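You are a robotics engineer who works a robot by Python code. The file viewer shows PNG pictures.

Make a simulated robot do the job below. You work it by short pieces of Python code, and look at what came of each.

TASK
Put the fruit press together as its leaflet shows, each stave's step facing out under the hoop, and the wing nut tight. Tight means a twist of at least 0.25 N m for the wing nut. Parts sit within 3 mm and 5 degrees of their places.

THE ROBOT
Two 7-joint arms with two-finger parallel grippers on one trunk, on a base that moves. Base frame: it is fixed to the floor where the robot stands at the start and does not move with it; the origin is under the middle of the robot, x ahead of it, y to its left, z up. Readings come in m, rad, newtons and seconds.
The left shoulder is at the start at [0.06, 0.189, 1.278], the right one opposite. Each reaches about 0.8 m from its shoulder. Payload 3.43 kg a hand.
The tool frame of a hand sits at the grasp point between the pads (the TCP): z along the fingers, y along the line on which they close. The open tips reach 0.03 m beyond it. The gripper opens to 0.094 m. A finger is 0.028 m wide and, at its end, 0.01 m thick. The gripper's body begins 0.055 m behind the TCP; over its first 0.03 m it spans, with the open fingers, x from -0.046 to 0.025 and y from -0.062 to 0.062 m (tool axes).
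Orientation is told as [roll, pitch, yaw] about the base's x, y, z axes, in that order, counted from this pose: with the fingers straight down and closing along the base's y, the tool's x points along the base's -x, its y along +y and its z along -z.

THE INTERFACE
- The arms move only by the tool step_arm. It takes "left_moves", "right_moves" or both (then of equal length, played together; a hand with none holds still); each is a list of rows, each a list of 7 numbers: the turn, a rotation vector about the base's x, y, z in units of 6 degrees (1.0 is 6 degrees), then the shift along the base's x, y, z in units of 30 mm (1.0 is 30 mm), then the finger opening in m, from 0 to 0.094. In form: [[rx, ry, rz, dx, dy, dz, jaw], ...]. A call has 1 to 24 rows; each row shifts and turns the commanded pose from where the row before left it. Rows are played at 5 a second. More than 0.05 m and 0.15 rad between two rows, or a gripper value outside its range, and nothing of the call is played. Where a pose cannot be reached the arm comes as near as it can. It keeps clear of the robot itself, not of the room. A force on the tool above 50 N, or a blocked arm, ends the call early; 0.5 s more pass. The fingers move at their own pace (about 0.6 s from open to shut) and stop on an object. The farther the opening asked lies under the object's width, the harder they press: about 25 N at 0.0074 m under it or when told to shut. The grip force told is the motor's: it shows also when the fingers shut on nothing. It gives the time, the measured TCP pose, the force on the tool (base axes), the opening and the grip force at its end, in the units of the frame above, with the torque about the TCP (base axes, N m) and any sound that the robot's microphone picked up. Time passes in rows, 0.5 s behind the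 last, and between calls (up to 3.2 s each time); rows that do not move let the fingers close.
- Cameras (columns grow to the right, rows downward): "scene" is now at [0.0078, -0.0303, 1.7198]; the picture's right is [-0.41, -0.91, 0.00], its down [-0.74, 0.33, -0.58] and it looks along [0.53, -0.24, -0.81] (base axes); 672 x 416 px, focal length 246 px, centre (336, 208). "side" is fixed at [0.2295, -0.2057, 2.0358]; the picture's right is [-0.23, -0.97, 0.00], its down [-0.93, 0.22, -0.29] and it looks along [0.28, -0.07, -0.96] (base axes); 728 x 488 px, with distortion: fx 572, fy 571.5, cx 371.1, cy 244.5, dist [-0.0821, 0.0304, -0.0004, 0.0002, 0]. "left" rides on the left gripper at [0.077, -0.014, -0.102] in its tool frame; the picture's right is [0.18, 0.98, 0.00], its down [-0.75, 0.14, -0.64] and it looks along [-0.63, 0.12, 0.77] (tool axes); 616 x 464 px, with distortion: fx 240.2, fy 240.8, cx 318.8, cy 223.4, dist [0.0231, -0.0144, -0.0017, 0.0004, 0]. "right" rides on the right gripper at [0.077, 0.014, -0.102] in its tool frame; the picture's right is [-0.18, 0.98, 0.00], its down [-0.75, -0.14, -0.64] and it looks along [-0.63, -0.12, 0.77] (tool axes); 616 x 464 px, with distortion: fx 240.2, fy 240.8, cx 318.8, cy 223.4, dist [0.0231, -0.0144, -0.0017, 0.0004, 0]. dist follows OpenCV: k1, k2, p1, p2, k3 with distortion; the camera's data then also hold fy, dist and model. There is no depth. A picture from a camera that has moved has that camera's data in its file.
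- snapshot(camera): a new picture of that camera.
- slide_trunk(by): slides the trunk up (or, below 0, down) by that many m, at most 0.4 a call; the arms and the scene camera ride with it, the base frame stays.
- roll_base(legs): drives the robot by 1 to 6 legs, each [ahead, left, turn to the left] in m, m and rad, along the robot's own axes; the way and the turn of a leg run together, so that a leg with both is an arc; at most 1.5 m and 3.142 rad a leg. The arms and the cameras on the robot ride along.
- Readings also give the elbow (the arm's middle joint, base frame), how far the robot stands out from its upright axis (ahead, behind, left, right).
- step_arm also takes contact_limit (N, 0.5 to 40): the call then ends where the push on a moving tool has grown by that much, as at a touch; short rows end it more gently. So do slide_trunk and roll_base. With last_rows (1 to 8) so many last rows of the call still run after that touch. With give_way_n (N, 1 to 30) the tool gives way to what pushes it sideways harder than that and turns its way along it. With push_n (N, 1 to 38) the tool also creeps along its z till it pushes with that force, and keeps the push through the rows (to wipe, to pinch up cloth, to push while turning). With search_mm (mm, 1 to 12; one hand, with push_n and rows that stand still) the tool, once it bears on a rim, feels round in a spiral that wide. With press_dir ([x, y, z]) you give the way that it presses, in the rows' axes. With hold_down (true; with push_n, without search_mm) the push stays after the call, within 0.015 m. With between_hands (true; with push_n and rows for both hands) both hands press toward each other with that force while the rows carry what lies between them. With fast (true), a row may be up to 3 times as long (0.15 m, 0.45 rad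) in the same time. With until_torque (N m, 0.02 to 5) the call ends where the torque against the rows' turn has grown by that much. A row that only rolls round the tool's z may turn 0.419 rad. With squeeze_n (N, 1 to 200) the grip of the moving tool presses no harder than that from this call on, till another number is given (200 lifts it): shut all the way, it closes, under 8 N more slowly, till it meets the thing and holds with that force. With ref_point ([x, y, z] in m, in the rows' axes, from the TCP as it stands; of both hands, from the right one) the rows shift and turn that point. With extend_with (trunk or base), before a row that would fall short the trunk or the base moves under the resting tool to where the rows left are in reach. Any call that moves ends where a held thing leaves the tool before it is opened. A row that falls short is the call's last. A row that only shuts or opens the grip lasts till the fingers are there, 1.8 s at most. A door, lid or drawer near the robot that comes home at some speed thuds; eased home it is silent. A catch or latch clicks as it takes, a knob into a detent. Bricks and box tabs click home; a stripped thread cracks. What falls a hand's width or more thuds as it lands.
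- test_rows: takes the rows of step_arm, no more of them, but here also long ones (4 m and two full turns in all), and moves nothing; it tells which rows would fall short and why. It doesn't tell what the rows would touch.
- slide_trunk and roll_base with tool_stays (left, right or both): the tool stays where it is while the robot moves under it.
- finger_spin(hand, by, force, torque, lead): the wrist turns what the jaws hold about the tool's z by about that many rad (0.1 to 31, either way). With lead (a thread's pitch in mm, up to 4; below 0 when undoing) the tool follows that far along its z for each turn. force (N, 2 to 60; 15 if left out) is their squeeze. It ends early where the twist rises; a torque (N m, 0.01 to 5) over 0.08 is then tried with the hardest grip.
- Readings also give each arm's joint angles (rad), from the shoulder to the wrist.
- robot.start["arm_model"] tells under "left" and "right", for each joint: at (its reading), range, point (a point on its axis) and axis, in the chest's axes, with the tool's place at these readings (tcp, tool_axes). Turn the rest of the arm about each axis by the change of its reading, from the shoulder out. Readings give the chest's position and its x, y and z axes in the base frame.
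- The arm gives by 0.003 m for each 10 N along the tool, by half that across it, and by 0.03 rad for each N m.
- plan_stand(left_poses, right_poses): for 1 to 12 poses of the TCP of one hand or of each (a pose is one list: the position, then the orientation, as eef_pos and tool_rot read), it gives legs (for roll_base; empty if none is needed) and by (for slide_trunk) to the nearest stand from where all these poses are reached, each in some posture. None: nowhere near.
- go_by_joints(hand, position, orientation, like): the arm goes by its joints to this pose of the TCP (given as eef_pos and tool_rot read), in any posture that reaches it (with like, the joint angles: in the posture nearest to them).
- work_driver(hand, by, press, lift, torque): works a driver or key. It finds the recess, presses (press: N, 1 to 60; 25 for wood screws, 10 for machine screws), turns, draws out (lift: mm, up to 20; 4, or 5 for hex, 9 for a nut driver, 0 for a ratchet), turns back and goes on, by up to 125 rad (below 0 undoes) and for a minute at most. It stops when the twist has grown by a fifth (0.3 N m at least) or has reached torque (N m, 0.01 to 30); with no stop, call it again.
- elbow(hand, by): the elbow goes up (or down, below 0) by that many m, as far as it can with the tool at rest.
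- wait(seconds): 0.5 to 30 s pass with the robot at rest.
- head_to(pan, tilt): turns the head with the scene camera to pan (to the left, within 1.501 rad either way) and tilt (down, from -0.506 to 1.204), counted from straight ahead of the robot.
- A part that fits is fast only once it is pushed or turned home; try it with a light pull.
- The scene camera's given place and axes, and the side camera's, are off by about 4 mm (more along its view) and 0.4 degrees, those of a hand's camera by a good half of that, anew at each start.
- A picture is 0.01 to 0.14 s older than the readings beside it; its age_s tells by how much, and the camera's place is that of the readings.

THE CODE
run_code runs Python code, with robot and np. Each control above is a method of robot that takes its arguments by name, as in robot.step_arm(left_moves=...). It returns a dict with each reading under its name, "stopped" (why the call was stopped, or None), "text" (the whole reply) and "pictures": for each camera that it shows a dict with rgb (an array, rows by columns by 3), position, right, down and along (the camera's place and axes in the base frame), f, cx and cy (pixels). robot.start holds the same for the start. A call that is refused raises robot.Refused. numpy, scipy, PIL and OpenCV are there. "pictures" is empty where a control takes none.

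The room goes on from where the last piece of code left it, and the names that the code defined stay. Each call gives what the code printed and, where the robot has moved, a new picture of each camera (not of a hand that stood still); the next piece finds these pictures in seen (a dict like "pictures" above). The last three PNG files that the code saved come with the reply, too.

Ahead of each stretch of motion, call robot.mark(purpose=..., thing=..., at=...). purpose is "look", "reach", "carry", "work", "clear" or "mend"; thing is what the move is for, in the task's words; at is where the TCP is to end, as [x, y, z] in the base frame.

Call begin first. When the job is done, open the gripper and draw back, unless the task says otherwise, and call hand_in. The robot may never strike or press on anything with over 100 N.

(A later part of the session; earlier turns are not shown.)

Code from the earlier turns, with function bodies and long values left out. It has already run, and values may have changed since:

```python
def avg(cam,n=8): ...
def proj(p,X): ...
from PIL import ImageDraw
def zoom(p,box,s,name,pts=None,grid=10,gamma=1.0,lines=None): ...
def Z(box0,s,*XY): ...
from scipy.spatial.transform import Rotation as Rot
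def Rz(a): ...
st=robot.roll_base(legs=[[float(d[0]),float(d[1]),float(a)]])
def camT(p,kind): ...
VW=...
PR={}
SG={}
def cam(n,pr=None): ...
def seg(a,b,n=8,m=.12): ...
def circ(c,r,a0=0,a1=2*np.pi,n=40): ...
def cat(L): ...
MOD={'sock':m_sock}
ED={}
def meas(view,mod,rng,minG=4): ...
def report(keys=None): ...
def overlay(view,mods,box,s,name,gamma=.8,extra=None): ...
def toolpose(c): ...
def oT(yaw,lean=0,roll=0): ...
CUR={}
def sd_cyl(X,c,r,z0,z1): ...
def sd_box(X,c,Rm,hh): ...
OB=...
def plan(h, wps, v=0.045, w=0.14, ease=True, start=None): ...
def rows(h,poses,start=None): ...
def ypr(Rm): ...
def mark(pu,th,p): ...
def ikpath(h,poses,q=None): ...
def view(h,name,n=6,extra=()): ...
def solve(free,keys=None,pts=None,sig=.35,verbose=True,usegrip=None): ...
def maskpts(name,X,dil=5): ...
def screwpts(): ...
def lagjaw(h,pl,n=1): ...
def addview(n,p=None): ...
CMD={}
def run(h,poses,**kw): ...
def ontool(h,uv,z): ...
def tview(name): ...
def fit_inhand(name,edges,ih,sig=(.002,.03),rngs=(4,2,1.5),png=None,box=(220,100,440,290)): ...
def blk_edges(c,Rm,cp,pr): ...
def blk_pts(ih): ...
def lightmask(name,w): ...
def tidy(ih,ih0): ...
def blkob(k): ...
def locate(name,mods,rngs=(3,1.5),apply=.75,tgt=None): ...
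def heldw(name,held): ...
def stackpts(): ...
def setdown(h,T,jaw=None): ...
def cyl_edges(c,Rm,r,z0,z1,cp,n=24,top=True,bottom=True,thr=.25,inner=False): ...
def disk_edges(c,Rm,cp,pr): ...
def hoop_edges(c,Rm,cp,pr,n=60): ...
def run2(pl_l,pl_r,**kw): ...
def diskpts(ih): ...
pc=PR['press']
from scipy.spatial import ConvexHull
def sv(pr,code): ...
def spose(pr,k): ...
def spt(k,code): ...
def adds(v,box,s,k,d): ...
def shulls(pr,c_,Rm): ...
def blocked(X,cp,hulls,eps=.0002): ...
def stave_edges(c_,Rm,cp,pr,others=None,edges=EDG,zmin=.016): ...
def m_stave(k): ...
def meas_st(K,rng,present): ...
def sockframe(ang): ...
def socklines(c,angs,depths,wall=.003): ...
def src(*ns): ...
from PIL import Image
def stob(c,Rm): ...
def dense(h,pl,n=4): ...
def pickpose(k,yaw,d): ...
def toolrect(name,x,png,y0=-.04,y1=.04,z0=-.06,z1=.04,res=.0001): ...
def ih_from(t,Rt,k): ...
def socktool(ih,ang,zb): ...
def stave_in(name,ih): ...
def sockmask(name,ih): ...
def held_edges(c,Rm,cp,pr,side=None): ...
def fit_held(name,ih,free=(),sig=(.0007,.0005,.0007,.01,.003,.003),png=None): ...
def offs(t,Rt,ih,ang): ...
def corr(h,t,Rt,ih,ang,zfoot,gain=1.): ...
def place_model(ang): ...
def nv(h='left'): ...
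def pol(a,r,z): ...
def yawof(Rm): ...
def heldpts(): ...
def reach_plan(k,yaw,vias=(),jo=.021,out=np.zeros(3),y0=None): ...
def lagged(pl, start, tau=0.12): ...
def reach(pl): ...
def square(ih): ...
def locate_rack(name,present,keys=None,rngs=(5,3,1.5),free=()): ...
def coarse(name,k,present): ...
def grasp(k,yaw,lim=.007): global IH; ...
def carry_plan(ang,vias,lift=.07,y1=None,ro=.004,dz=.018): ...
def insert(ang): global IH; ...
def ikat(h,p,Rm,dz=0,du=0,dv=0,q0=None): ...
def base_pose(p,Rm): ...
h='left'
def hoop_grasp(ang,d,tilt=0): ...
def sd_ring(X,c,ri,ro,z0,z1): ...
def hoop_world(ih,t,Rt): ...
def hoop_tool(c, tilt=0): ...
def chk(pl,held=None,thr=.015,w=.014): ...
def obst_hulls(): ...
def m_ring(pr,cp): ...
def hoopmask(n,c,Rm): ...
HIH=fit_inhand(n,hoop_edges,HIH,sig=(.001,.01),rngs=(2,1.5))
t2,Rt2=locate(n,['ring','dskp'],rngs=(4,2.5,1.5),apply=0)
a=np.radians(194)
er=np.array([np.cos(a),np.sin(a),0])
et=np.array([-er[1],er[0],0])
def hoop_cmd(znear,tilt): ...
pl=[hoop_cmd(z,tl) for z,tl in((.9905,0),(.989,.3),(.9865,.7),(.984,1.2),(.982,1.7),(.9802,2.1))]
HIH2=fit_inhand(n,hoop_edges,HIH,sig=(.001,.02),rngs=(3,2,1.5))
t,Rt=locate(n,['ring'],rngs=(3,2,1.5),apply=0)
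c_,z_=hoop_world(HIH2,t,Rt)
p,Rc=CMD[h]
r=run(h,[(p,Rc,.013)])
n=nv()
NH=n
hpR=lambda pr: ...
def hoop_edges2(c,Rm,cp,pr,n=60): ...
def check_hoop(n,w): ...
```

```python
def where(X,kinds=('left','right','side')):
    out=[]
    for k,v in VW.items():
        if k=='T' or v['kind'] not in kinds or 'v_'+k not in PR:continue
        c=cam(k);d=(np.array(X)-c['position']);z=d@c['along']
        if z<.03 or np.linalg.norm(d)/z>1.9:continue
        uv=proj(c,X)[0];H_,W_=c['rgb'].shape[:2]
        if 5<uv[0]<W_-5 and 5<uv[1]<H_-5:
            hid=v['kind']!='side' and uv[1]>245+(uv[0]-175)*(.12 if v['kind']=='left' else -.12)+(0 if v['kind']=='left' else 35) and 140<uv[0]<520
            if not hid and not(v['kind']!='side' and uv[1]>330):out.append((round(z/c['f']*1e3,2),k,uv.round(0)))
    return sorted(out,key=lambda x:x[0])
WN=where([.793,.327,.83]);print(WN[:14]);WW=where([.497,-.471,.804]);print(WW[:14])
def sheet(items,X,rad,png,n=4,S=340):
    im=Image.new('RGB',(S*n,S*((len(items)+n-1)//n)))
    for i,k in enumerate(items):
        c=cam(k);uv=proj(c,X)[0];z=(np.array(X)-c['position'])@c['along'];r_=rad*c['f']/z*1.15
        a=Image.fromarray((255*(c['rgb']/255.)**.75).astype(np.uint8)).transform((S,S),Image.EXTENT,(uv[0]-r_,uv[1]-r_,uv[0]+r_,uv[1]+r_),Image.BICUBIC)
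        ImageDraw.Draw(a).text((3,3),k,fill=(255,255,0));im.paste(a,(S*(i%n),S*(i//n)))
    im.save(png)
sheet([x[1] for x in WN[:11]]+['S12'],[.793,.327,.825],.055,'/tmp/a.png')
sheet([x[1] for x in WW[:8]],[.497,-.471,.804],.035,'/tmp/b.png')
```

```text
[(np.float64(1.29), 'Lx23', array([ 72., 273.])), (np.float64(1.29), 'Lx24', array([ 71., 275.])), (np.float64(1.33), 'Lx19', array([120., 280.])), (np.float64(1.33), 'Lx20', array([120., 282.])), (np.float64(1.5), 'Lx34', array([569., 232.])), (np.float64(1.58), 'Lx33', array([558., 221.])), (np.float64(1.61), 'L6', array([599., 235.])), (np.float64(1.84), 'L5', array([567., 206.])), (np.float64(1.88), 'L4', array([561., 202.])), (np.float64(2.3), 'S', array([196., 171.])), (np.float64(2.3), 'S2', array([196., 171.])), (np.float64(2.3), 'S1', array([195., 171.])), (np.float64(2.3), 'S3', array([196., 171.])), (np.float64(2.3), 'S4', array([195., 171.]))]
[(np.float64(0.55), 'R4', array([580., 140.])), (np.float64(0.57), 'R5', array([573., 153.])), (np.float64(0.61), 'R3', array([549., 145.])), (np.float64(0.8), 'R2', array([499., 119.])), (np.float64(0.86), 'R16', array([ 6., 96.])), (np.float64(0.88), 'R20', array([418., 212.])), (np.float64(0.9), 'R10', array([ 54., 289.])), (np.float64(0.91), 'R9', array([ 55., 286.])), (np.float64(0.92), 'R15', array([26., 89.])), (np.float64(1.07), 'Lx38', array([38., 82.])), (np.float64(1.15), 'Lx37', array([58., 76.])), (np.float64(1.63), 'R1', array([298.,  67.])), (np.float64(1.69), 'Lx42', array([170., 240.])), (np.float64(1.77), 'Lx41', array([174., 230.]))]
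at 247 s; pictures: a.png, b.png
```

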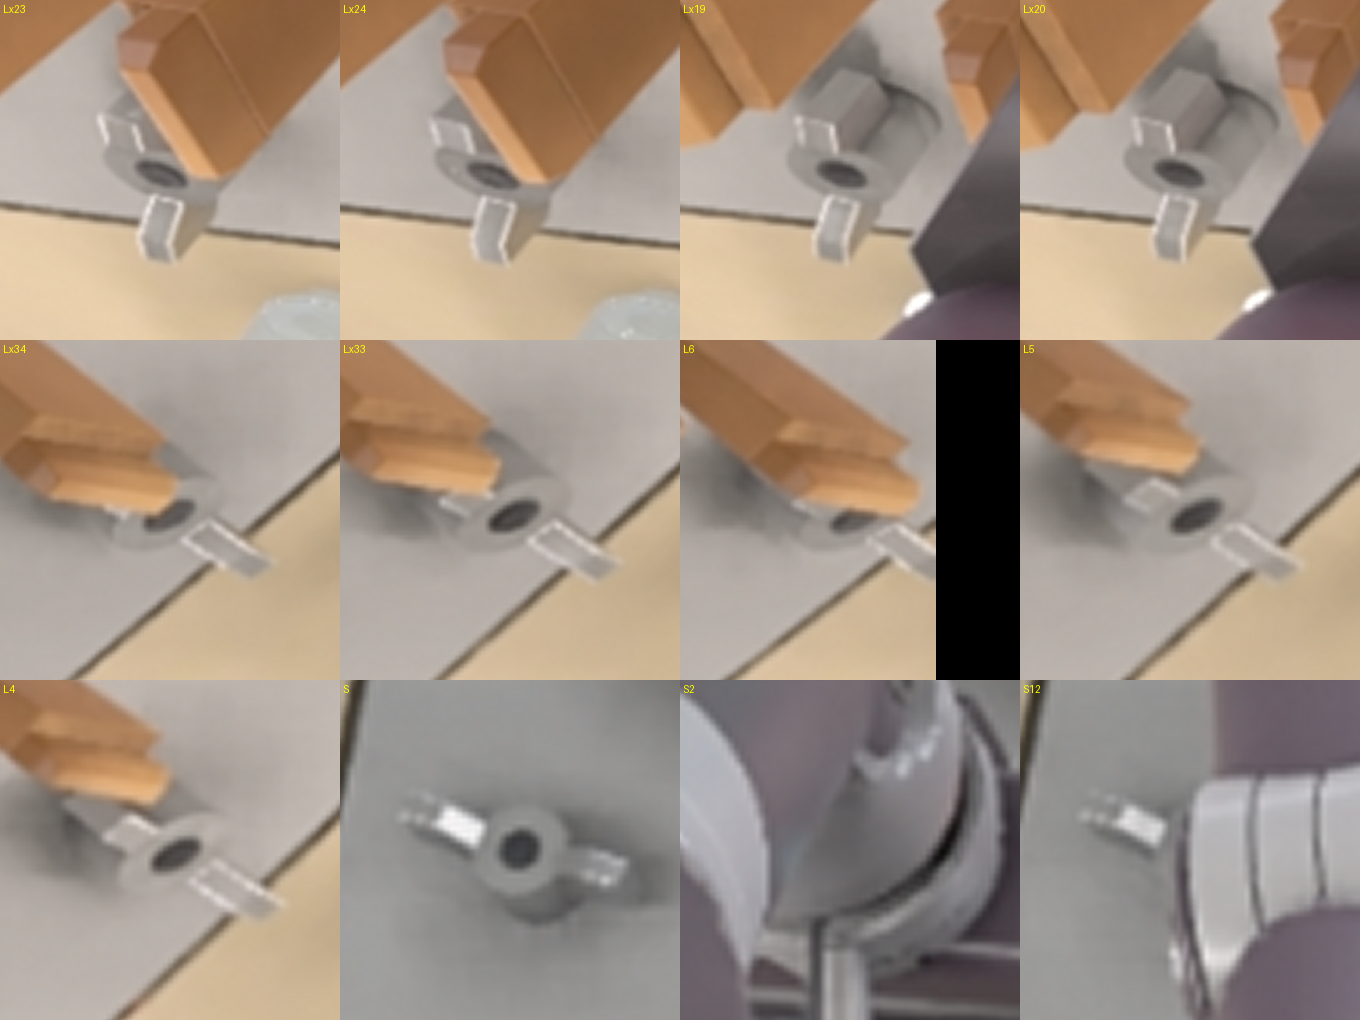

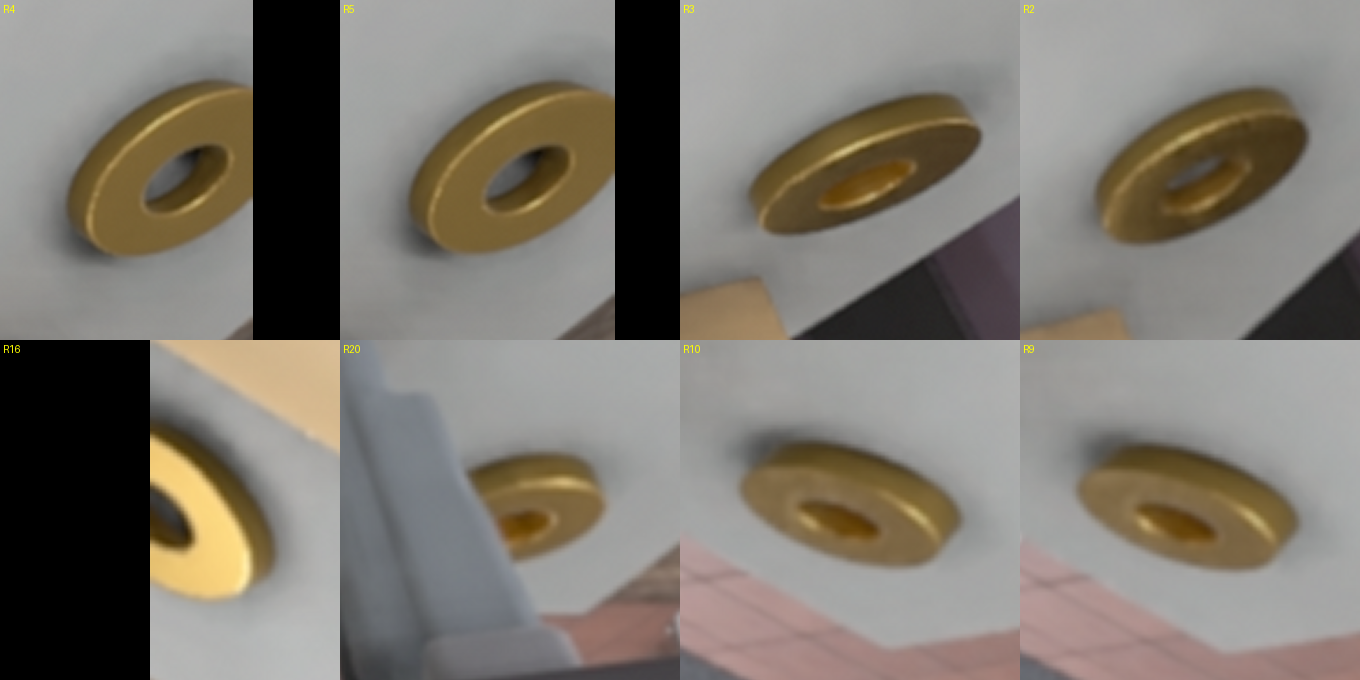

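```python
def wash_edges(c,Rm,cp,pr):
    R_,H,rh=pr['wdim'];return cat(cyl_edges(c,Rm,R_,0,H,cp,36,thr=.3)+cyl_edges(c,Rm,rh,0,H,cp,20,bottom=False,inner=True))
PR['wdim']=np.array([.021,.006,.0085]);PR['wash']=np.array([.497,-.471]);SG['wdim']=(PR['wdim'].copy(),np.array([.003,.002,.002]))
MOD['wash']=lambda pr,cp:wash_edges(np.r_[pr['wash'],pr['zt']],np.eye(3),cp,pr)
WV=['R4','R5','R3','R2','R9','Lx38'];K=[(v_,'wash') for v_ in WV];sm={v_:VW[v_].pop('mask',None) for v_ in WV}
for rng in(5,3,2,1.5):
    for v_,m in K:meas(v_,m,rng)
    solve(['wash','wdim']+['v_'+v_ for v_ in WV],K,[],verbose=rng==1.5)
report(K)
for k in K:del ED[k]
overlay('R3',['wash'],(490,105,610,185),8,'/tmp/a.png')
zoom(VW['L11'],(90,40,210,200),8,'/tmp/b.png')
zoom(VW['Lx19'],(85,235,160,315),14,'/tmp/c.png',gamma=.9)
```

```text
wash [ 0.4964 -0.4706] +- [0.0004 0.0003]
wdim [0.0198 0.0074 0.008 ] +- [0.0001 0.0001 0.0001]
R4 wash 54 0.25 | R5 wash 55 0.16 | R3 wash 63 0.46 | R2 wash 59 0.13 | R9 wash 66 0.17 | Lx38 wash 65 0.17 |
at 247 s; pictures: a.png, b.png, c.png
```

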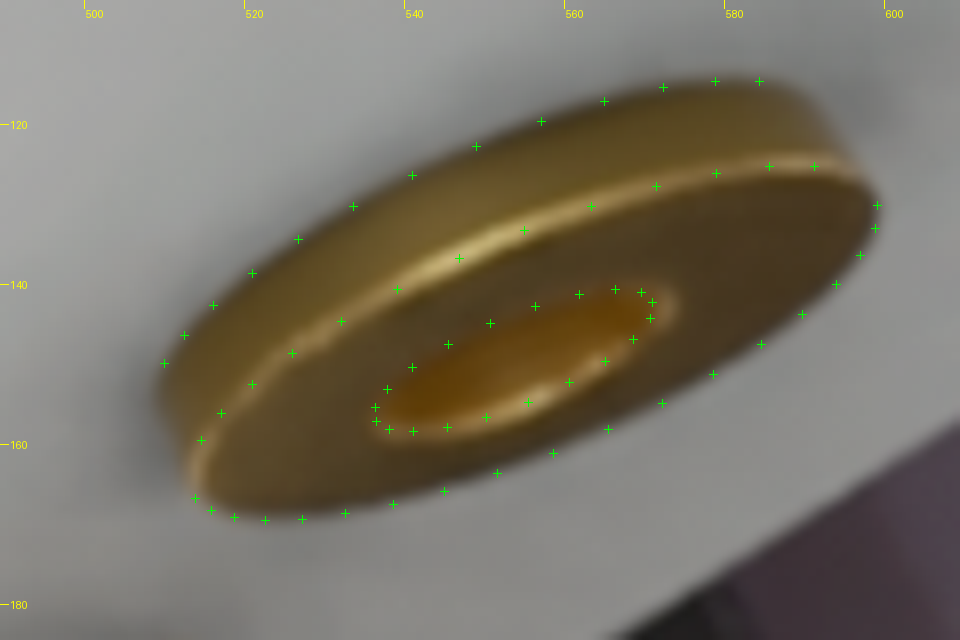

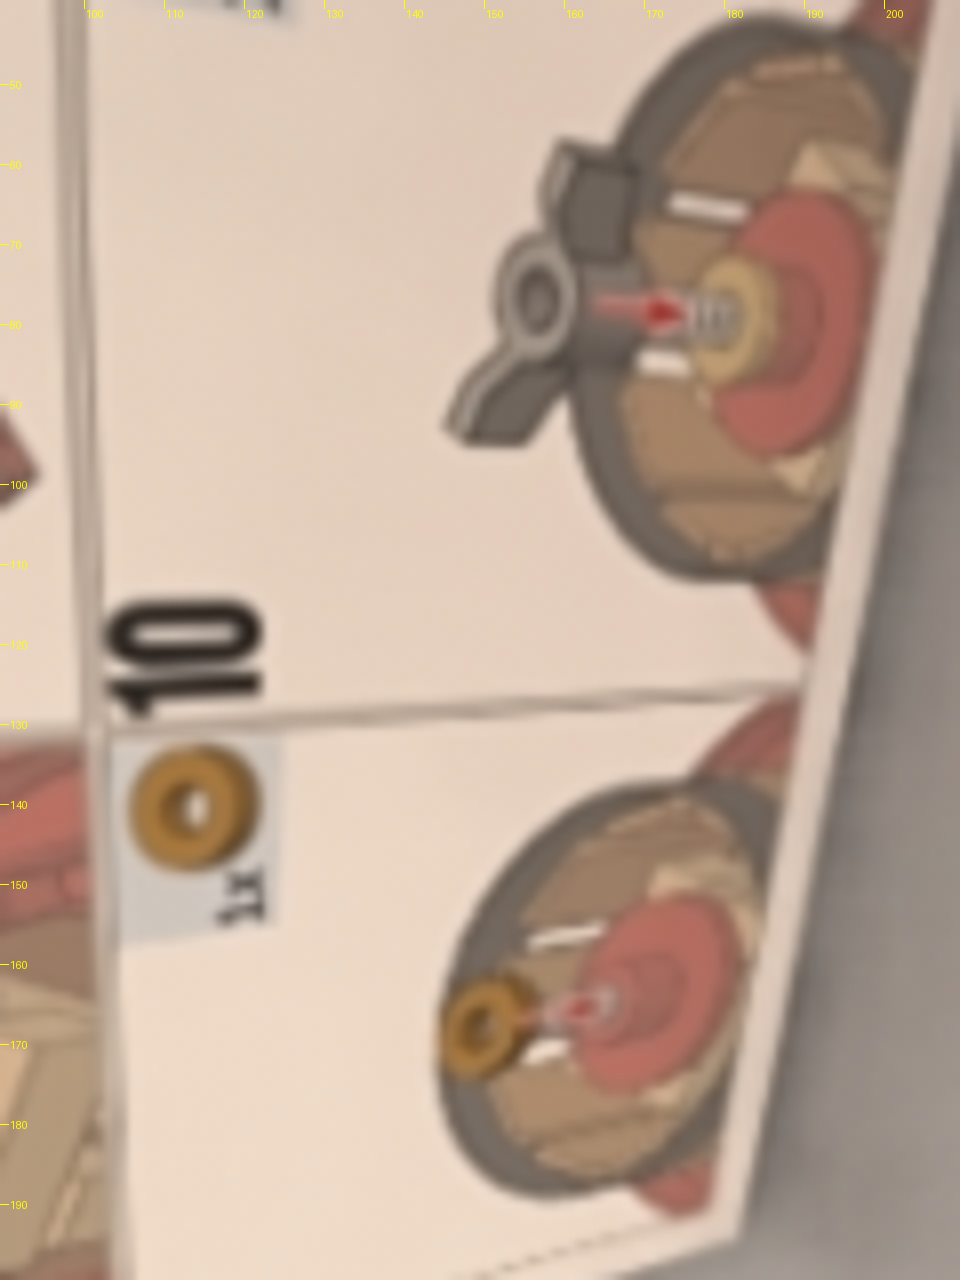

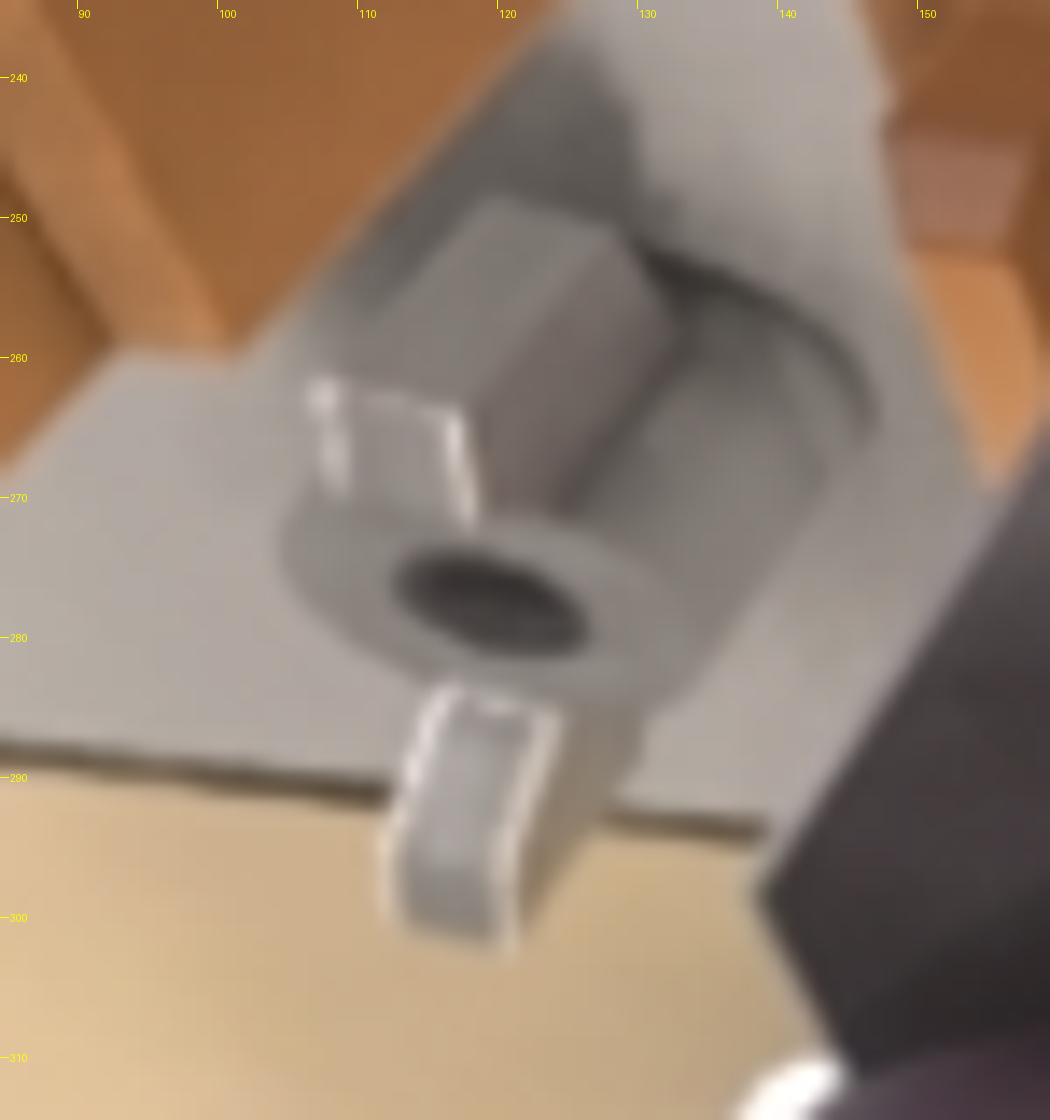

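```python
addview('S14',camT(avg('side',16),'side'));zoom(VW['S14'],(170,150,226,196),18,'/tmp/a.png',gamma=.9,grid=5)
zoom(VW['L4'],(530,175,600,235),15,'/tmp/b.png',gamma=.9,grid=5)
```

```text
at 247 s; pictures: a.png, b.png
```

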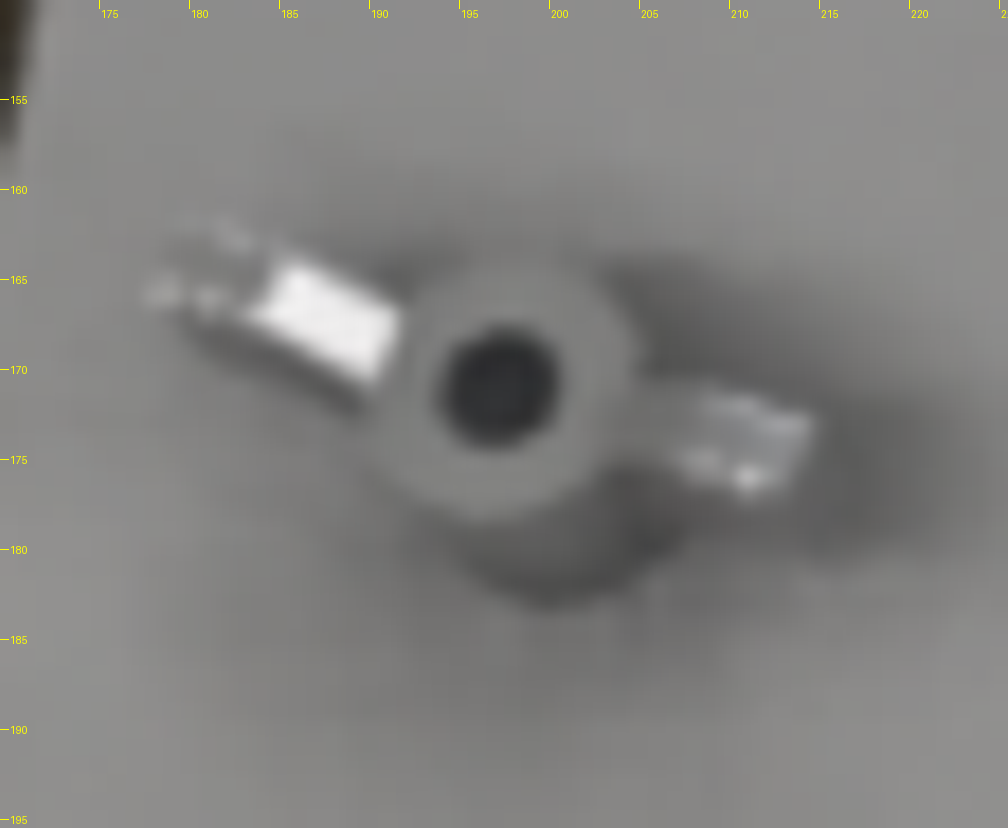

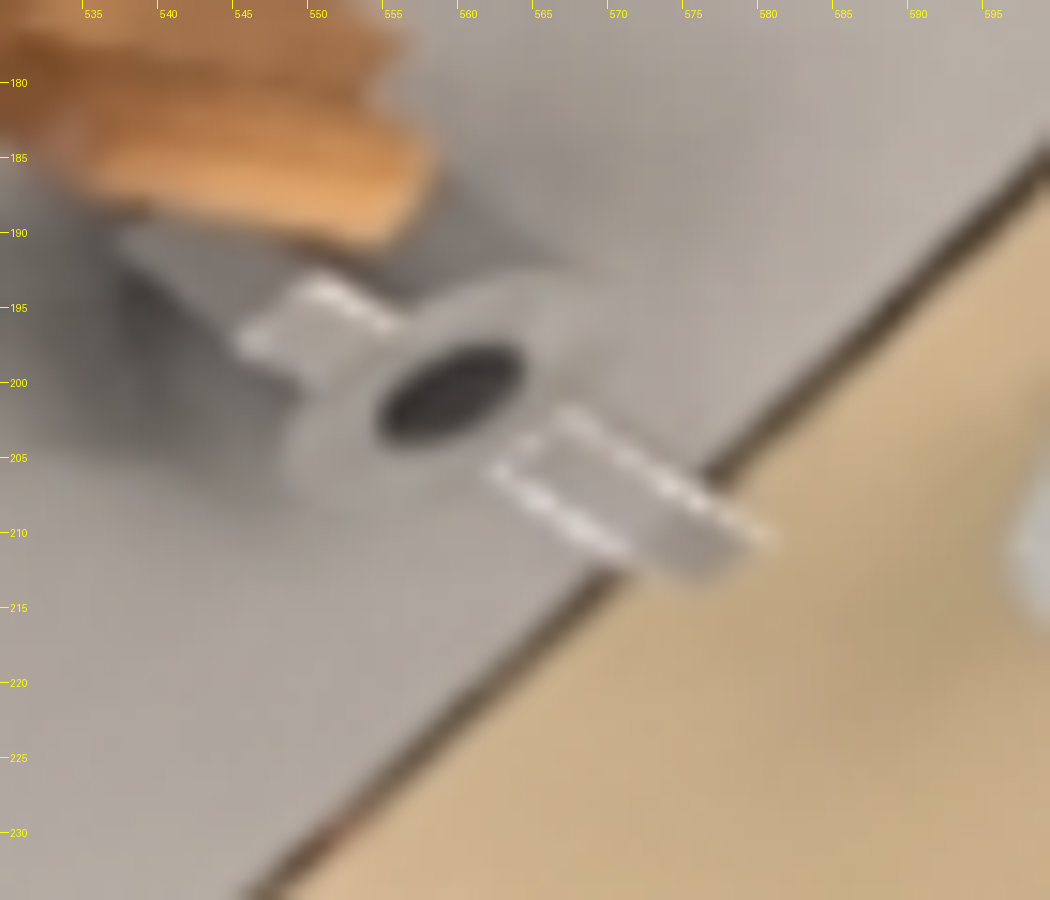

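```python
# nut frame: x along the wings (+x = +v side), y across, z up from its bottom
PR['nut']=np.array([.793,.327,np.radians(80)]);PR['ndim']=np.array([.0175,.028,.008,.005,.03,.036,.042,.016,.008])
SG['ndim']=(PR['ndim'].copy(),np.array([.002,.005,.001,.001,.005,.005,.005,.005,.005]))
def npt(pr,code):
    R_,H,rh,t_,r1,z1,r2,z3,z4=pr['ndim']
    if code=='hole':return np.array([0,0,H])
    s=1 if code[0]=='+' else -1;y=(1 if code[2]=='+' else -1)*t_
    x,z={'r':(np.sqrt(R_**2-t_**2),H),'k':(r1,z1),'e':(r2,z1),'b':(r2,z3),'f':(np.sqrt(R_**2-t_**2),z4)}[code[1]]
    return np.array([s*x,y,z])
npose=lambda pr:(np.r_[pr['nut'][:2],pr['zt']],Rz(pr['nut'][2]))
def nw(code):return lambda pr:npose(pr)[0]+npose(pr)[1]@npt(pr,code)
# y+ is toward -u when x is toward +v
A=Z((85,235),14,492,603, 322,392, 455,415, 490,195, 615,228, 682,335, 400,922, 508,945, 385,850, 508,860)
B=Z((170,150),18,498,387, 165,215,145,298, 815,418,790,490, 292,258,252,315, 402,315,372,385)
C=Z((530,175),15,450,397, 322,285,243,345, 765,535,700,585, 118,238)
pts=[('Lx19',nw(c),uv) for c,uv in zip(['hole','-e-','-e+','-b-','-b+','-f+','+e-','+e+','+k-','+k+'],A)]
pts+=[('S14',nw(c),uv) for c,uv in zip(['hole','+e-','+e+','-e-','-e+','+k-','+k+','+r-','+r+'],B)]
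pts+=[('L4',nw(c),uv) for c,uv in zip(['hole','-e+','-e-','+e+','+e-','-b-'],C)]
solve(['nut','ndim','v_Lx19','v_L4'],[],pts)
for v_,f,uv in pts:print(v_,(proj(cam(v_),f(PR))[0]-uv).round(1),end=' ')
print(np.degrees(PR['nut'][2]))
def nut_edges(c,Rm,cp,pr):
    R_,H,rh,t_,r1,z1,r2,z3,z4=pr['ndim']
    L=cyl_edges(c,Rm,R_,0,H,cp,32,thr=.15)+cyl_edges(c,Rm,rh,0,H,cp,20,bottom=False,inner=True)
    for s in'+-':
        E=[(s+a+y,s+b+y,n) for y in'+-' for a,b,n in(('r','k',3),('k','e',3),('e','b',4),('b','f',4))]+[(s+'e+',s+'e-',3),(s+'b+',s+'b-',3)]
        for a,b,n in E:
            P_,T_=seg(npt(pr,a),npt(pr,b),n,.2);L.append((P_@Rm.T+c,T_@Rm.T,0*P_,np.ones(n,bool)))
    P_,T_,po,vis=cat(L)
    key=tuple(np.round((cp-c)@Rm,3))
    if key not in NVIS:NVIS[key]=~blocked(P_,cp,nhulls(pr,c,Rm),.0004)
    return P_,T_,po,vis&NVIS[key]
NVIS={}
def nhulls(pr,c,Rm):
    R_,H=pr['ndim'][:2];V=[np.concatenate([circ([0,0,z],R_,n=32)[0] for z in(0,H)])]+[np.array([npt(pr,s+a+y) for a in'rkebf' for y in'+-']) for s in'+-']
    return [ConvexHull(v@Rm.T+c).equations for v in V]
MOD['nut']=lambda pr,cp:nut_edges(*npose(pr),cp,pr)
overlay('Lx19',['nut'],(85,235,160,315),12,'/tmp/a.png');overlay('S14',['nut'],(170,150,226,196),16,'/tmp/b.png')
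```

```text
nut [0.793  0.3229 1.3145] +- [0.0007 0.0009 0.0052]
ndim [0.017  0.029  0.008  0.0048 0.0293 0.0389 0.0444 0.0167 0.0071] +- [0.0008 0.0015 0.001  0.0002 0.0009 0.0014 0.0004 0.0015 0.0017]
Lx19 [ 0.1 -0. ] Lx19 [ 0.1 -0.5] Lx19 [-0.1  0.2] Lx19 [ 0. -0.] Lx19 [-0.2 -0.1] Lx19 [0.1 0.1] Lx19 [-0.   0.1] Lx19 [0.1 0.1] Lx19 [ 0.3 -0.4] Lx19 [-0.5  0.6] S14 [0.1 0.1] S14 [0.9 0.4] S14 [ 0.3 -0.6] S14 [-0.5  0.4] S14 [-0.8  0.1] S14 [-0.3 -0.1] S14 [0.2 0.4] S14 [-0.1  0.2] S14 [-0.1 -0.1] L4 [ 0.2 -0.1] L4 [-0.1 -0.1] L4 [-0.1 -0. ] L4 [0.5 0.1] L4 [-0.5  0.5] L4 [-0.3  0.4] 75.31288075501242
at 247 s; pictures: a.png, b.png
```

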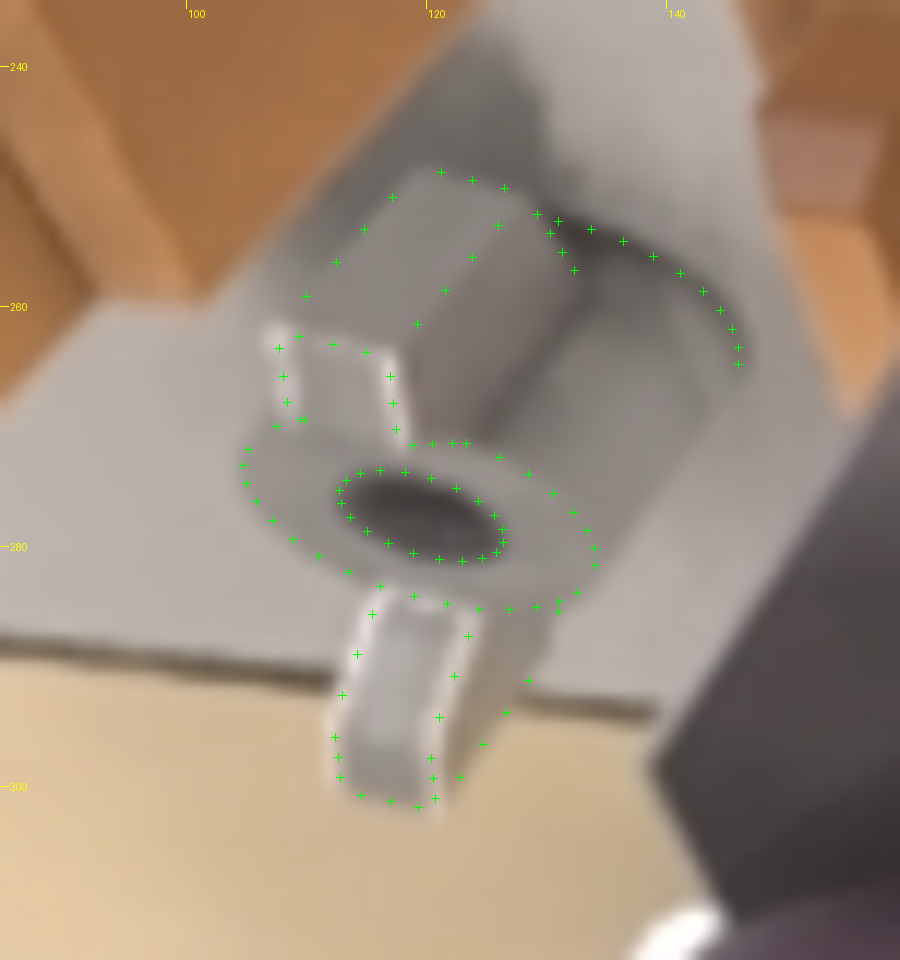

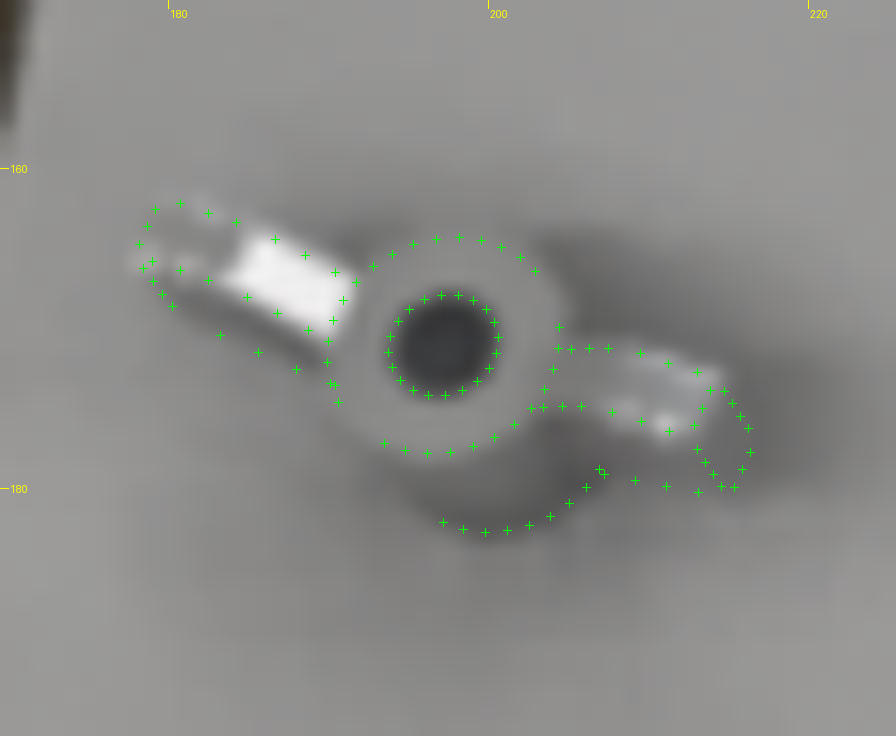

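```python
OB['hoop']=lambda X:sd_ring(X,pc,.0824,.0862,.9706,.996)
def nut_sd(c,Rm):
    return lambda X:np.minimum(sd_cyl(X,c,.017,c[2],c[2]+.029),sd_box(X,c+[0,0,.023],Rm,np.array([.0445,.0048,.016])))
OB['nut']=nut_sd(*npose(PR));OB['wash']=lambda X:sd_cyl(X,PR['wash'],.02,.8,.808)
NY=np.degrees(PR['nut'][2]);PN=np.r_[PR['nut'][:2],.8004+.0125+.03];RN=oT(NY)
h='left';p0,R0=CMD[h]
w=[(p0+[-.003,.003,.05],R0,.013,.025),(np.array([.66,.02,1.04]),oT(-15),.03,.08),(np.array([.76,.25,.97]),oT(60),.05,.06),(PN+[0,0,.07],RN,.054,.03),(PN+[0,0,.002],RN,.054)]
plL=[(p0+[0,0,.012],R0,.013)]+lagjaw(h,plan(h,w,v=.042,w=.2,start=(p0+[0,0,.012],R0)));chk(plL)
h='right';PW=np.r_[PR['wash'],.8004+.0013+.03];RW=oT(35);CMD[h]=CUR[h]
w=[(PW+[.012,.006,.075],oT(38,3),.062,.04),(PW+[0,0,.035],RW,.06,.015),(PW+[0,0,.007],RW,.06)]
plR=plan(h,w,v=.02,w=.06,start=CMD[h]);chk(plR);print(ikpath(h,plR).round(2))
h='left'
print(len(plL),len(plR))
n_=max(len(plL),len(plR));pad=lambda pl:pl+[pl[-1]]*(n_-len(pl))
print(robot.test_rows(left_moves=rows('left',pad(plL),CMD['left']),right_moves=rows('right',pad(plR),CMD['right']))['text'])
for x in plL: print(x[0].round(3),ypr(x[1]),round(x[2],3))
```

```text
20 rows; j7 -0.68 0.82 j6 0.46 0.75 ik 0.0 {('fing', 'table'): (0.0145, 20.0), ('fing', 'p198'): (0.0011, 0.2), ('fing', 'p162'): (0.0073, 0.2), ('fing', 'nut'): (0.0099, 19.8), ('fing', 'hoop'): (0.0014, 0.2)}
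17 rows; j7 0.09 0.25 j6 -0.52 0.0 ik 0.0 {('fing', 'table'): (0.0083, 17.0), ('fing', 'wash'): (0.0101, 17.0)}
[[ 0.72  0.64  0.28  2.09 -2.14 -0.52  0.25  0.  ]
 [ 0.73  0.62  0.3   2.11 -2.1  -0.47  0.25  0.  ]
 [ 0.73  0.61  0.33  2.13 -2.06 -0.42  0.24  0.  ]
 [ 0.74  0.59  0.36  2.14 -2.   -0.38  0.22  0.  ]
 [ 0.75  0.57  0.39  2.14 -1.94 -0.33  0.2   0.  ]
 [ 0.75  0.55  0.44  2.13 -1.88 -0.29  0.17  0.  ]
 [ 0.75  0.51  0.51  2.12 -1.81 -0.25  0.14  0.  ]
 [ 0.76  0.47  0.58  2.09 -1.74 -0.21  0.12  0.  ]
 [ 0.76  0.43  0.67  2.06 -1.68 -0.17  0.1   0.  ]
 [ 0.76  0.38  0.76  2.01 -1.63 -0.14  0.09  0.  ]
 [ 0.75  0.33  0.84  1.97 -1.58 -0.1   0.1   0.  ]
 [ 0.74  0.29  0.92  1.92 -1.54 -0.06  0.11  0.  ]
 [ 0.77  0.25  1.04  1.84 -1.53 -0.04  0.11  0.  ]
 [ 0.78  0.24  1.16  1.73 -1.52 -0.01  0.11  0.  ]
 [ 0.78  0.26  1.27  1.62 -1.51  0.    0.12  0.  ]
 [ 0.78  0.27  1.33  1.54 -1.51  0.    0.12  0.  ]
 [ 0.78  0.28  1.36  1.5  -1.51  0.    0.12  0.  ]]
20 17
every row is in reach
[ 0.619 -0.166  1.027] [-76.21   0.1   -1.24] 0.013
[ 0.618 -0.164  1.05 ] [-76.21   0.1   -1.24] 0.013
[ 0.622 -0.14   1.062] [-68.44   0.02  -1.09] 0.013
[ 0.63  -0.107  1.057] [-57.61  -0.07  -0.88] 0.015
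[ 0.637 -0.075  1.053] [-46.79  -0.12  -0.66] 0.018
[ 0.645 -0.043  1.048] [-35.97  -0.12  -0.43] 0.021
[ 0.654 -0.011  1.043] [-25.14  -0.08  -0.2 ] 0.024
[0.664 0.021 1.037] [-14.32  -0.     0.  ] 0.027
[0.676 0.055 1.029] [-3.49 -0.    0.  ] 0.03
[0.69  0.088 1.019] [ 7.33 -0.    0.  ] 0.033
[0.704 0.122 1.009] [18.16 -0.    0.  ] 0.036
[0.719 0.155 0.999] [28.99 -0.    0.  ] 0.039
[0.733 0.188 0.989] [39.81 -0.    0.  ] 0.042
[0.747 0.22  0.978] [50.64 -0.    0.  ] 0.045
[0.76  0.25  0.965] [60.77 -0.    0.  ] 0.048
[0.774 0.282 0.945] [66.69 -0.    0.  ] 0.05
[0.787 0.31  0.921] [72.96 -0.    0.  ] 0.052
[0.793 0.323 0.885] [75.31 -0.    0.  ] 0.053
[0.793 0.323 0.857] [75.31 -0.    0.  ] 0.054
[0.793 0.323 0.845] [75.31 -0.    0.  ] 0.054
at 247 s; pictures: scene, side
```

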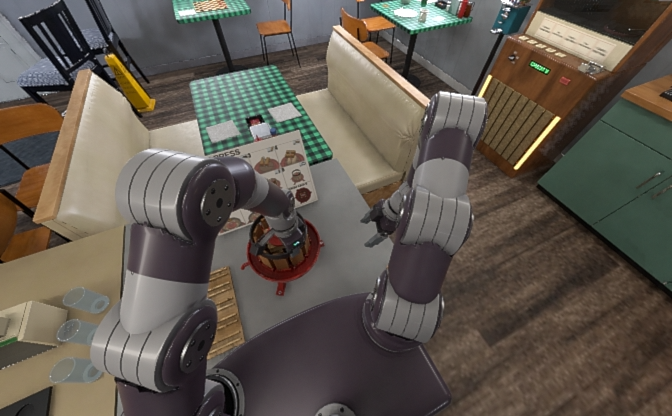

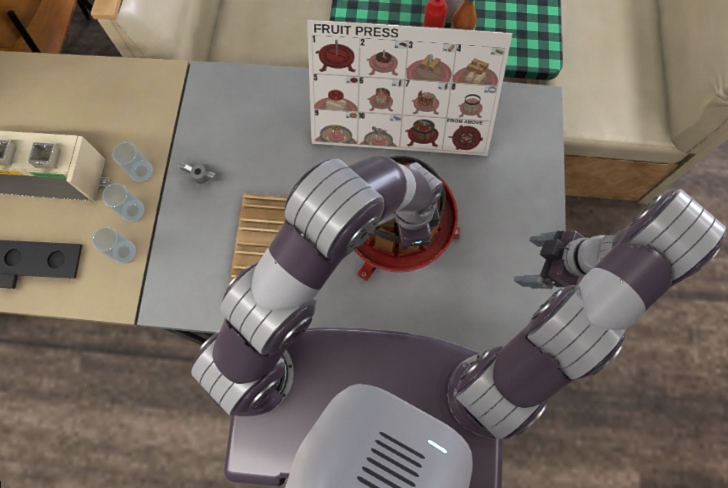

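```python
def tiltR(yaw,deg,dirn):
    d=np.radians(dirn);return Rot.from_rotvec(np.radians(deg)*np.array([np.sin(d),-np.cos(d),0])).as_matrix()@oT(yaw)
print(tiltR(0,10,135)[:,2])
h='right';RW=oT(45)
for dg,dr in((10,135),(12,150),(14,160)):
    w=[(PW+[.02,.012,.085],tiltR(52,dg,dr),.062,.04),(PW+[0,0,.03],tiltR(45,2,135),.06,.015),(PW+[0,0,.007],RW,.06)]
    plR=plan(h,w,v=.018,w=.05,start=CMD[h]);chk(plR);print(ikpath(h,plR).round(2)[::2,2:7])
h='left'
```

```text
[-0.1228  0.1228 -0.9848]
18 rows; j7 0.28 1.23 j6 -0.53 0.0 ik 0.0023 {('fing', 'table'): (0.0083, 18.0), ('fing', 'wash'): (0.0101, 18.0)}
[[ 0.27  2.09 -2.17 -0.53  0.28]
 [ 0.27  2.13 -2.21 -0.44  0.36]
 [ 0.25  2.16 -2.26 -0.36  0.46]
 [ 0.22  2.2  -2.34 -0.28  0.59]
 [ 0.17  2.25 -2.48 -0.2   0.79]
 [ 0.07  2.31 -2.76 -0.13  1.14]
 [ 0.25  2.24 -2.71 -0.02  1.12]
 [ 0.95  1.82 -2.67 -0.    1.09]
 [ 1.3   1.55 -2.67  0.    1.1 ]]
20 rows; j7 0.28 1.27 j6 -0.53 0.05 ik 0.0134 {('fing', 'table'): (0.0083, 20.0), ('fing', 'wash'): (0.0101, 20.0)}
[[ 0.27  2.09 -2.17 -0.53  0.28]
 [ 0.26  2.12 -2.23 -0.45  0.38]
 [ 0.24  2.16 -2.3  -0.37  0.5 ]
 [ 0.2   2.2  -2.41 -0.3   0.66]
 [ 0.15  2.24 -2.58 -0.24  0.89]
 [-0.14  2.4  -2.83 -0.17  1.2 ]
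 [-0.21  2.47 -2.83 -0.09  1.24]
 [-0.21  2.48 -2.57  0.04  1.  ]
 [ 0.9   1.85 -2.83  0.02  1.27]
 [ 1.3   1.55 -2.83  0.    1.26]]
21 rows; j7 -0.85 1.26 j6 -0.53 0.08 ik 0.0221 {('fing', 'table'): (0.0083, 21.0), ('fing', 'wash'): (0.0101, 21.0)}
[[ 0.27  2.09 -2.18 -0.53  0.29]
 [ 0.25  2.12 -2.24 -0.45  0.4 ]
 [ 0.22  2.16 -2.33 -0.38  0.54]
 [ 0.18  2.2  -2.47 -0.31  0.73]
 [ 0.13  2.24 -2.68 -0.25  1.  ]
 [-0.21  2.43 -2.83 -0.18  1.2 ]
 [-0.21  2.46 -2.83 -0.1   1.24]
 [-0.21  2.45 -0.68  0.08 -0.85]
 [ 0.72  1.95 -0.9   0.03 -0.65]
 [ 1.17  1.66 -0.92  0.   -0.65]
 [ 1.36  1.5  -0.92  0.   -0.65]]
at 247 s; pictures: none, as the robot has not moved
```

```python
h='right'
for dg,dr in((10,-20),(12,-45),(8,-60)):
    w=[(PW+[.005,.015,.085],tiltR(52,dg,dr),.062,.04),(PW+[0,0,.03],tiltR(45,3,-45),.06,.015),(PW+[0,0,.007],RW,.06)]
    plR=plan(h,w,v=.018,w=.055,start=CMD[h]);chk(plR);print(ikpath(h,plR).round(2)[::2,2:7])
h='left'
```

```text
17 rows; j7 -0.33 0.23 j6 -0.52 0.0 ik 0.0 {('fing', 'table'): (0.0083, 17.0), ('fing', 'wash'): (0.0101, 17.0)}
[[ 0.29  2.1  -2.13 -0.52  0.23]
 [ 0.39  2.13 -1.97 -0.4   0.09]
 [ 0.58  2.1  -1.76 -0.31 -0.08]
 [ 0.85  2.01 -1.57 -0.23 -0.22]
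 [ 1.14  1.89 -1.43 -0.16 -0.31]
 [ 1.43  1.76 -1.34 -0.08 -0.33]
 [ 1.48  1.64 -1.32 -0.04 -0.31]
 [ 1.43  1.53 -1.29  0.   -0.28]
 [ 1.36  1.5  -1.29  0.   -0.28]]
19 rows; j7 -0.68 1.11 j6 -0.52 0.06 ik 0.0004 {('fing', 'table'): (0.0083, 19.0), ('fing', 'wash'): (0.0101, 19.0)}
[[ 0.29  2.1  -2.13 -0.52  0.23]
 [ 0.38  2.13 -1.97 -0.4   0.11]
 [ 0.57  2.1  -1.77 -0.3  -0.06]
 [ 0.83  2.01 -1.58 -0.22 -0.2 ]
 [ 1.12  1.89 -1.45 -0.15 -0.27]
 [ 1.41  1.78 -1.37 -0.06 -0.29]
 [ 1.55  1.73 -2.69  0.06  1.11]
 [ 1.53  1.61 -2.69  0.02  1.1 ]
 [ 1.42  1.53 -2.68  0.    1.11]
 [ 1.35  1.5  -2.68  0.    1.11]]
18 rows; j7 -0.12 0.24 j6 -0.52 0.04 ik 0.0 {('fing', 'table'): (0.0083, 18.0), ('fing', 'wash'): (0.0101, 18.0)}
[[ 0.29  2.1  -2.14 -0.52  0.24]
 [ 0.36  2.14 -2.02 -0.4   0.16]
 [ 0.5   2.13 -1.85 -0.29  0.04]
 [ 0.73  2.05 -1.69 -0.19 -0.07]
 [ 1.    1.94 -1.58 -0.11 -0.12]
 [ 1.25  1.83 -1.52 -0.02 -0.1 ]
 [ 1.43  1.72 -1.51  0.04 -0.07]
 [ 1.45  1.59 -1.51  0.01 -0.07]
 [ 1.38  1.51 -1.5   0.   -0.06]]
at 247 s; pictures: none, as the robot has not moved
```

```python
h='right'
for yw in(45,10):
    RW=oT(yw)
    seq=[(PW+[.012,.006,.075],oT(yw+3,3),.06),(PW+[0,0,.035],RW,.06),(PW,RW,.06),(PW+[0,0,.05],RW,0),(np.array([.58,-.35,1.02]),RW,0),(np.array([.68,-.18,1.09]),RW,0),(np.r_[pc[:2],1.08],RW,0),(np.r_[pc[:2],1.03],RW,0)]
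    print(yw,robot.test_rows(right_moves=rows(h,seq,CMD[h]))['text'])
h='left'
q,e=ikat('right',PW+[0,0,.04],oT(45),dz=-.07,q0=np.array([.78,.6,.75,2.0,0,-.2,-1.55]));print(q.round(2),e)
```

```text
45 right hand would fall short: row 6, 7, 8 (row 6: the arm would meet the other arm; short by 0.093 m and 0.0 rad; no clear posture reaches the last pose from here; it does with the base 0.0 m ahead and 0.1 to the left; it does with the tool turned by [0.227, 0.122, 0.0] rad about the base axes; with extend_with the robot looks for a place from which the rows are in reach)
10 right hand would fall short: row 6, 7, 8 (row 6: the arm would meet the other arm; short by 0.086 m and 0.0 rad; no clear posture reaches the last pose from here; it does with the base 0.0 m ahead and 0.1 to the left; it does with the tool turned by [0.524, -0.07, 0.0] rad about the base axes; with extend_with the robot looks for a place from which the rows are in reach)
[ 0.79  0.58  0.73  2.01 -0.   -0.18 -1.58] 6.95009262615134e-07
at 247 s; pictures: scene, side
```

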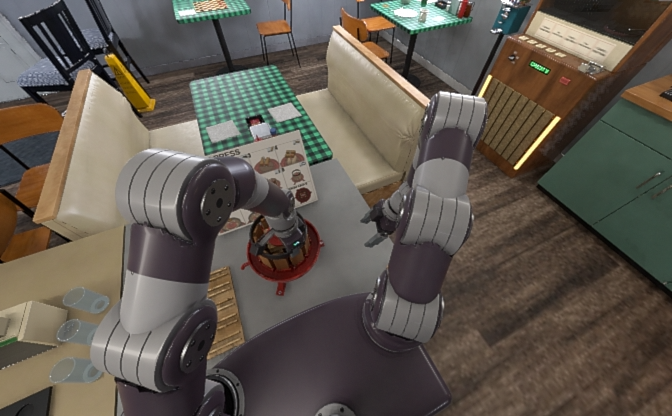

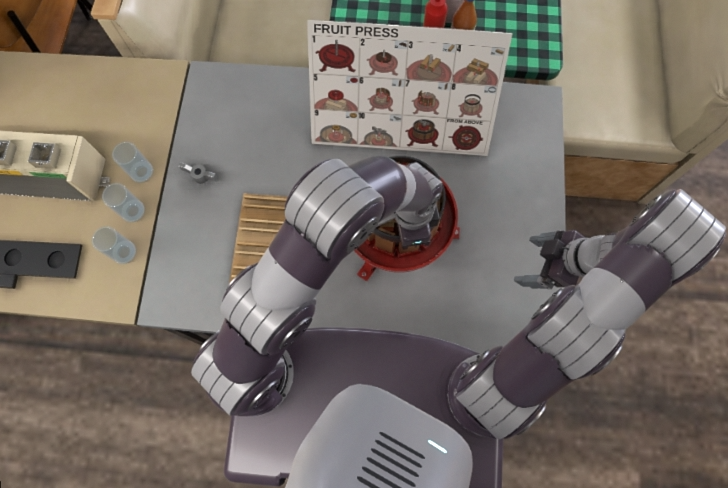

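```python
RW=oT(45)
seq=[(PW+[.012,.006,.075],oT(48,3),.06),(PW+[0,0,.035],RW,.06),(PW,RW,.06),(PW+[0,0,.05],RW,0),(np.array([.58,-.35,1.02]),RW,0),(np.array([.68,-.18,1.09]),RW,0),(np.r_[pc[:2],1.08],RW,0),(np.r_[pc[:2],1.03],RW,0)]
seqL=[plL[1],plL[10],plL[-1]]+[plL[-1]]*5
print(robot.test_rows(left_moves=rows('left',seqL,CMD['left']),right_moves=rows('right',seq,CMD['right']))['text'])
```

```text
every row is in reach
at 247 s; pictures: scene, side
```

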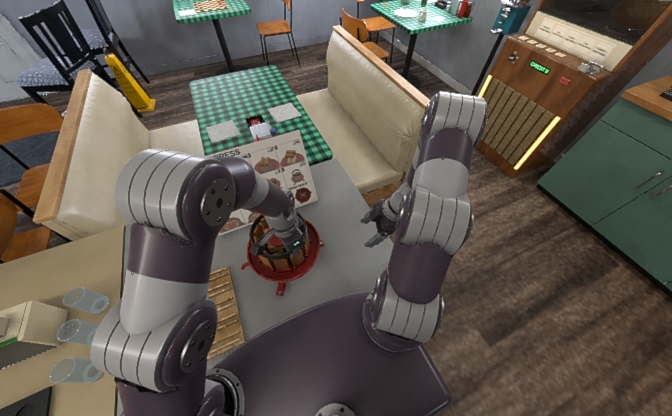

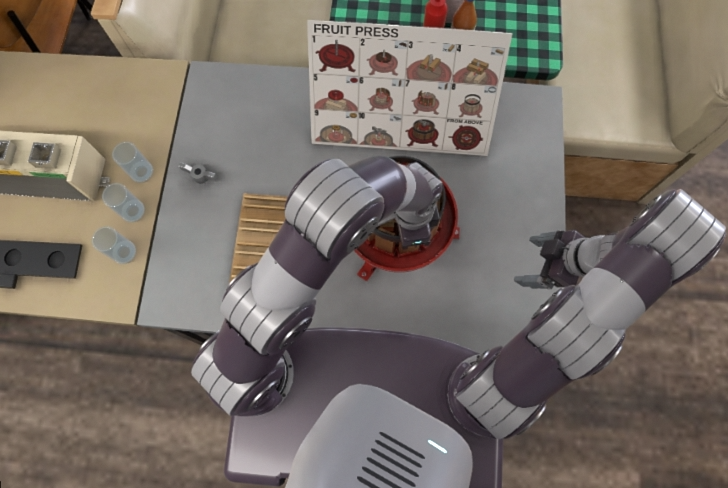

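```python
h='right'
w=[(PW+[.006,.012,.08],tiltR(52,7,-20),.062,.04),(PW+[0,0,.032],tiltR(45,1,-45),.06,.015),(PW+[0,0,.008],RW,.06)]
plR=plan(h,w,v=.015,w=.045,start=CMD[h]);chk(plR)
h='left'
mark('reach','washer',plR[-1][0])
r=run2(plL,plR)
nL=nv('left');nR=nv('right');lightmask(nL,st['left_gripper_width']);lightmask(nR,st['right_gripper_width'])
overlay(nL,['nut'],(250,100,410,250),7,'/tmp/a.png');overlay(nR,['wash'],(230,110,410,250),6,'/tmp/b.png')
addview('S15',camT(avg('side',16),'side'));overlay('S15',['hp'],(325,145,475,285),7,'/tmp/c.png')
```

```text
20 rows; j7 -0.23 0.24 j6 -0.52 0.0 ik 0.0 {('fing', 'table'): (0.0093, 20.0), ('fing', 'wash'): (0.0102, 20.0)}
left t 252.3 p [0.7923 0.3218 0.843 ] yaw/lean/roll [75.41 -0.27 -0.19] F [-0.4  0.5 -0.9] M [-0.03  0.01  0.  ] w 0.0541 g 0.0 q [ 0.5   1.4  -0.01  1.03  0.01  0.72  0.82]
["left joints allow a turn about the tool's z of: [3.84, -2.094]", "right joints allow a turn about the tool's z of: [6.283, -4.189]"]
  err mm [-0.7 -1.1 -1.9] deg [-0.3  -0.11  0.09]
right t 252.3 p [ 0.4972 -0.4694  0.8404] yaw/lean/roll [45.   -0.04 -0.22] F [ 0.8 -0.6 -0.8] M [ 0.03 -0.   -0.01] w 0.0602 g 0.1 q [ 0.78  0.28  1.36  1.5  -1.27 -0.   -0.3 ]
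["left joints allow a turn about the tool's z of: [3.84, -2.094]", "right joints allow a turn about the tool's z of: [6.283, -4.189]"]
  err mm [0.8 1.2 0.7] deg [-0.18 -0.13  0.  ]
at 252 s; pictures: scene, right, left, side, a.png, b.png, c.png
```

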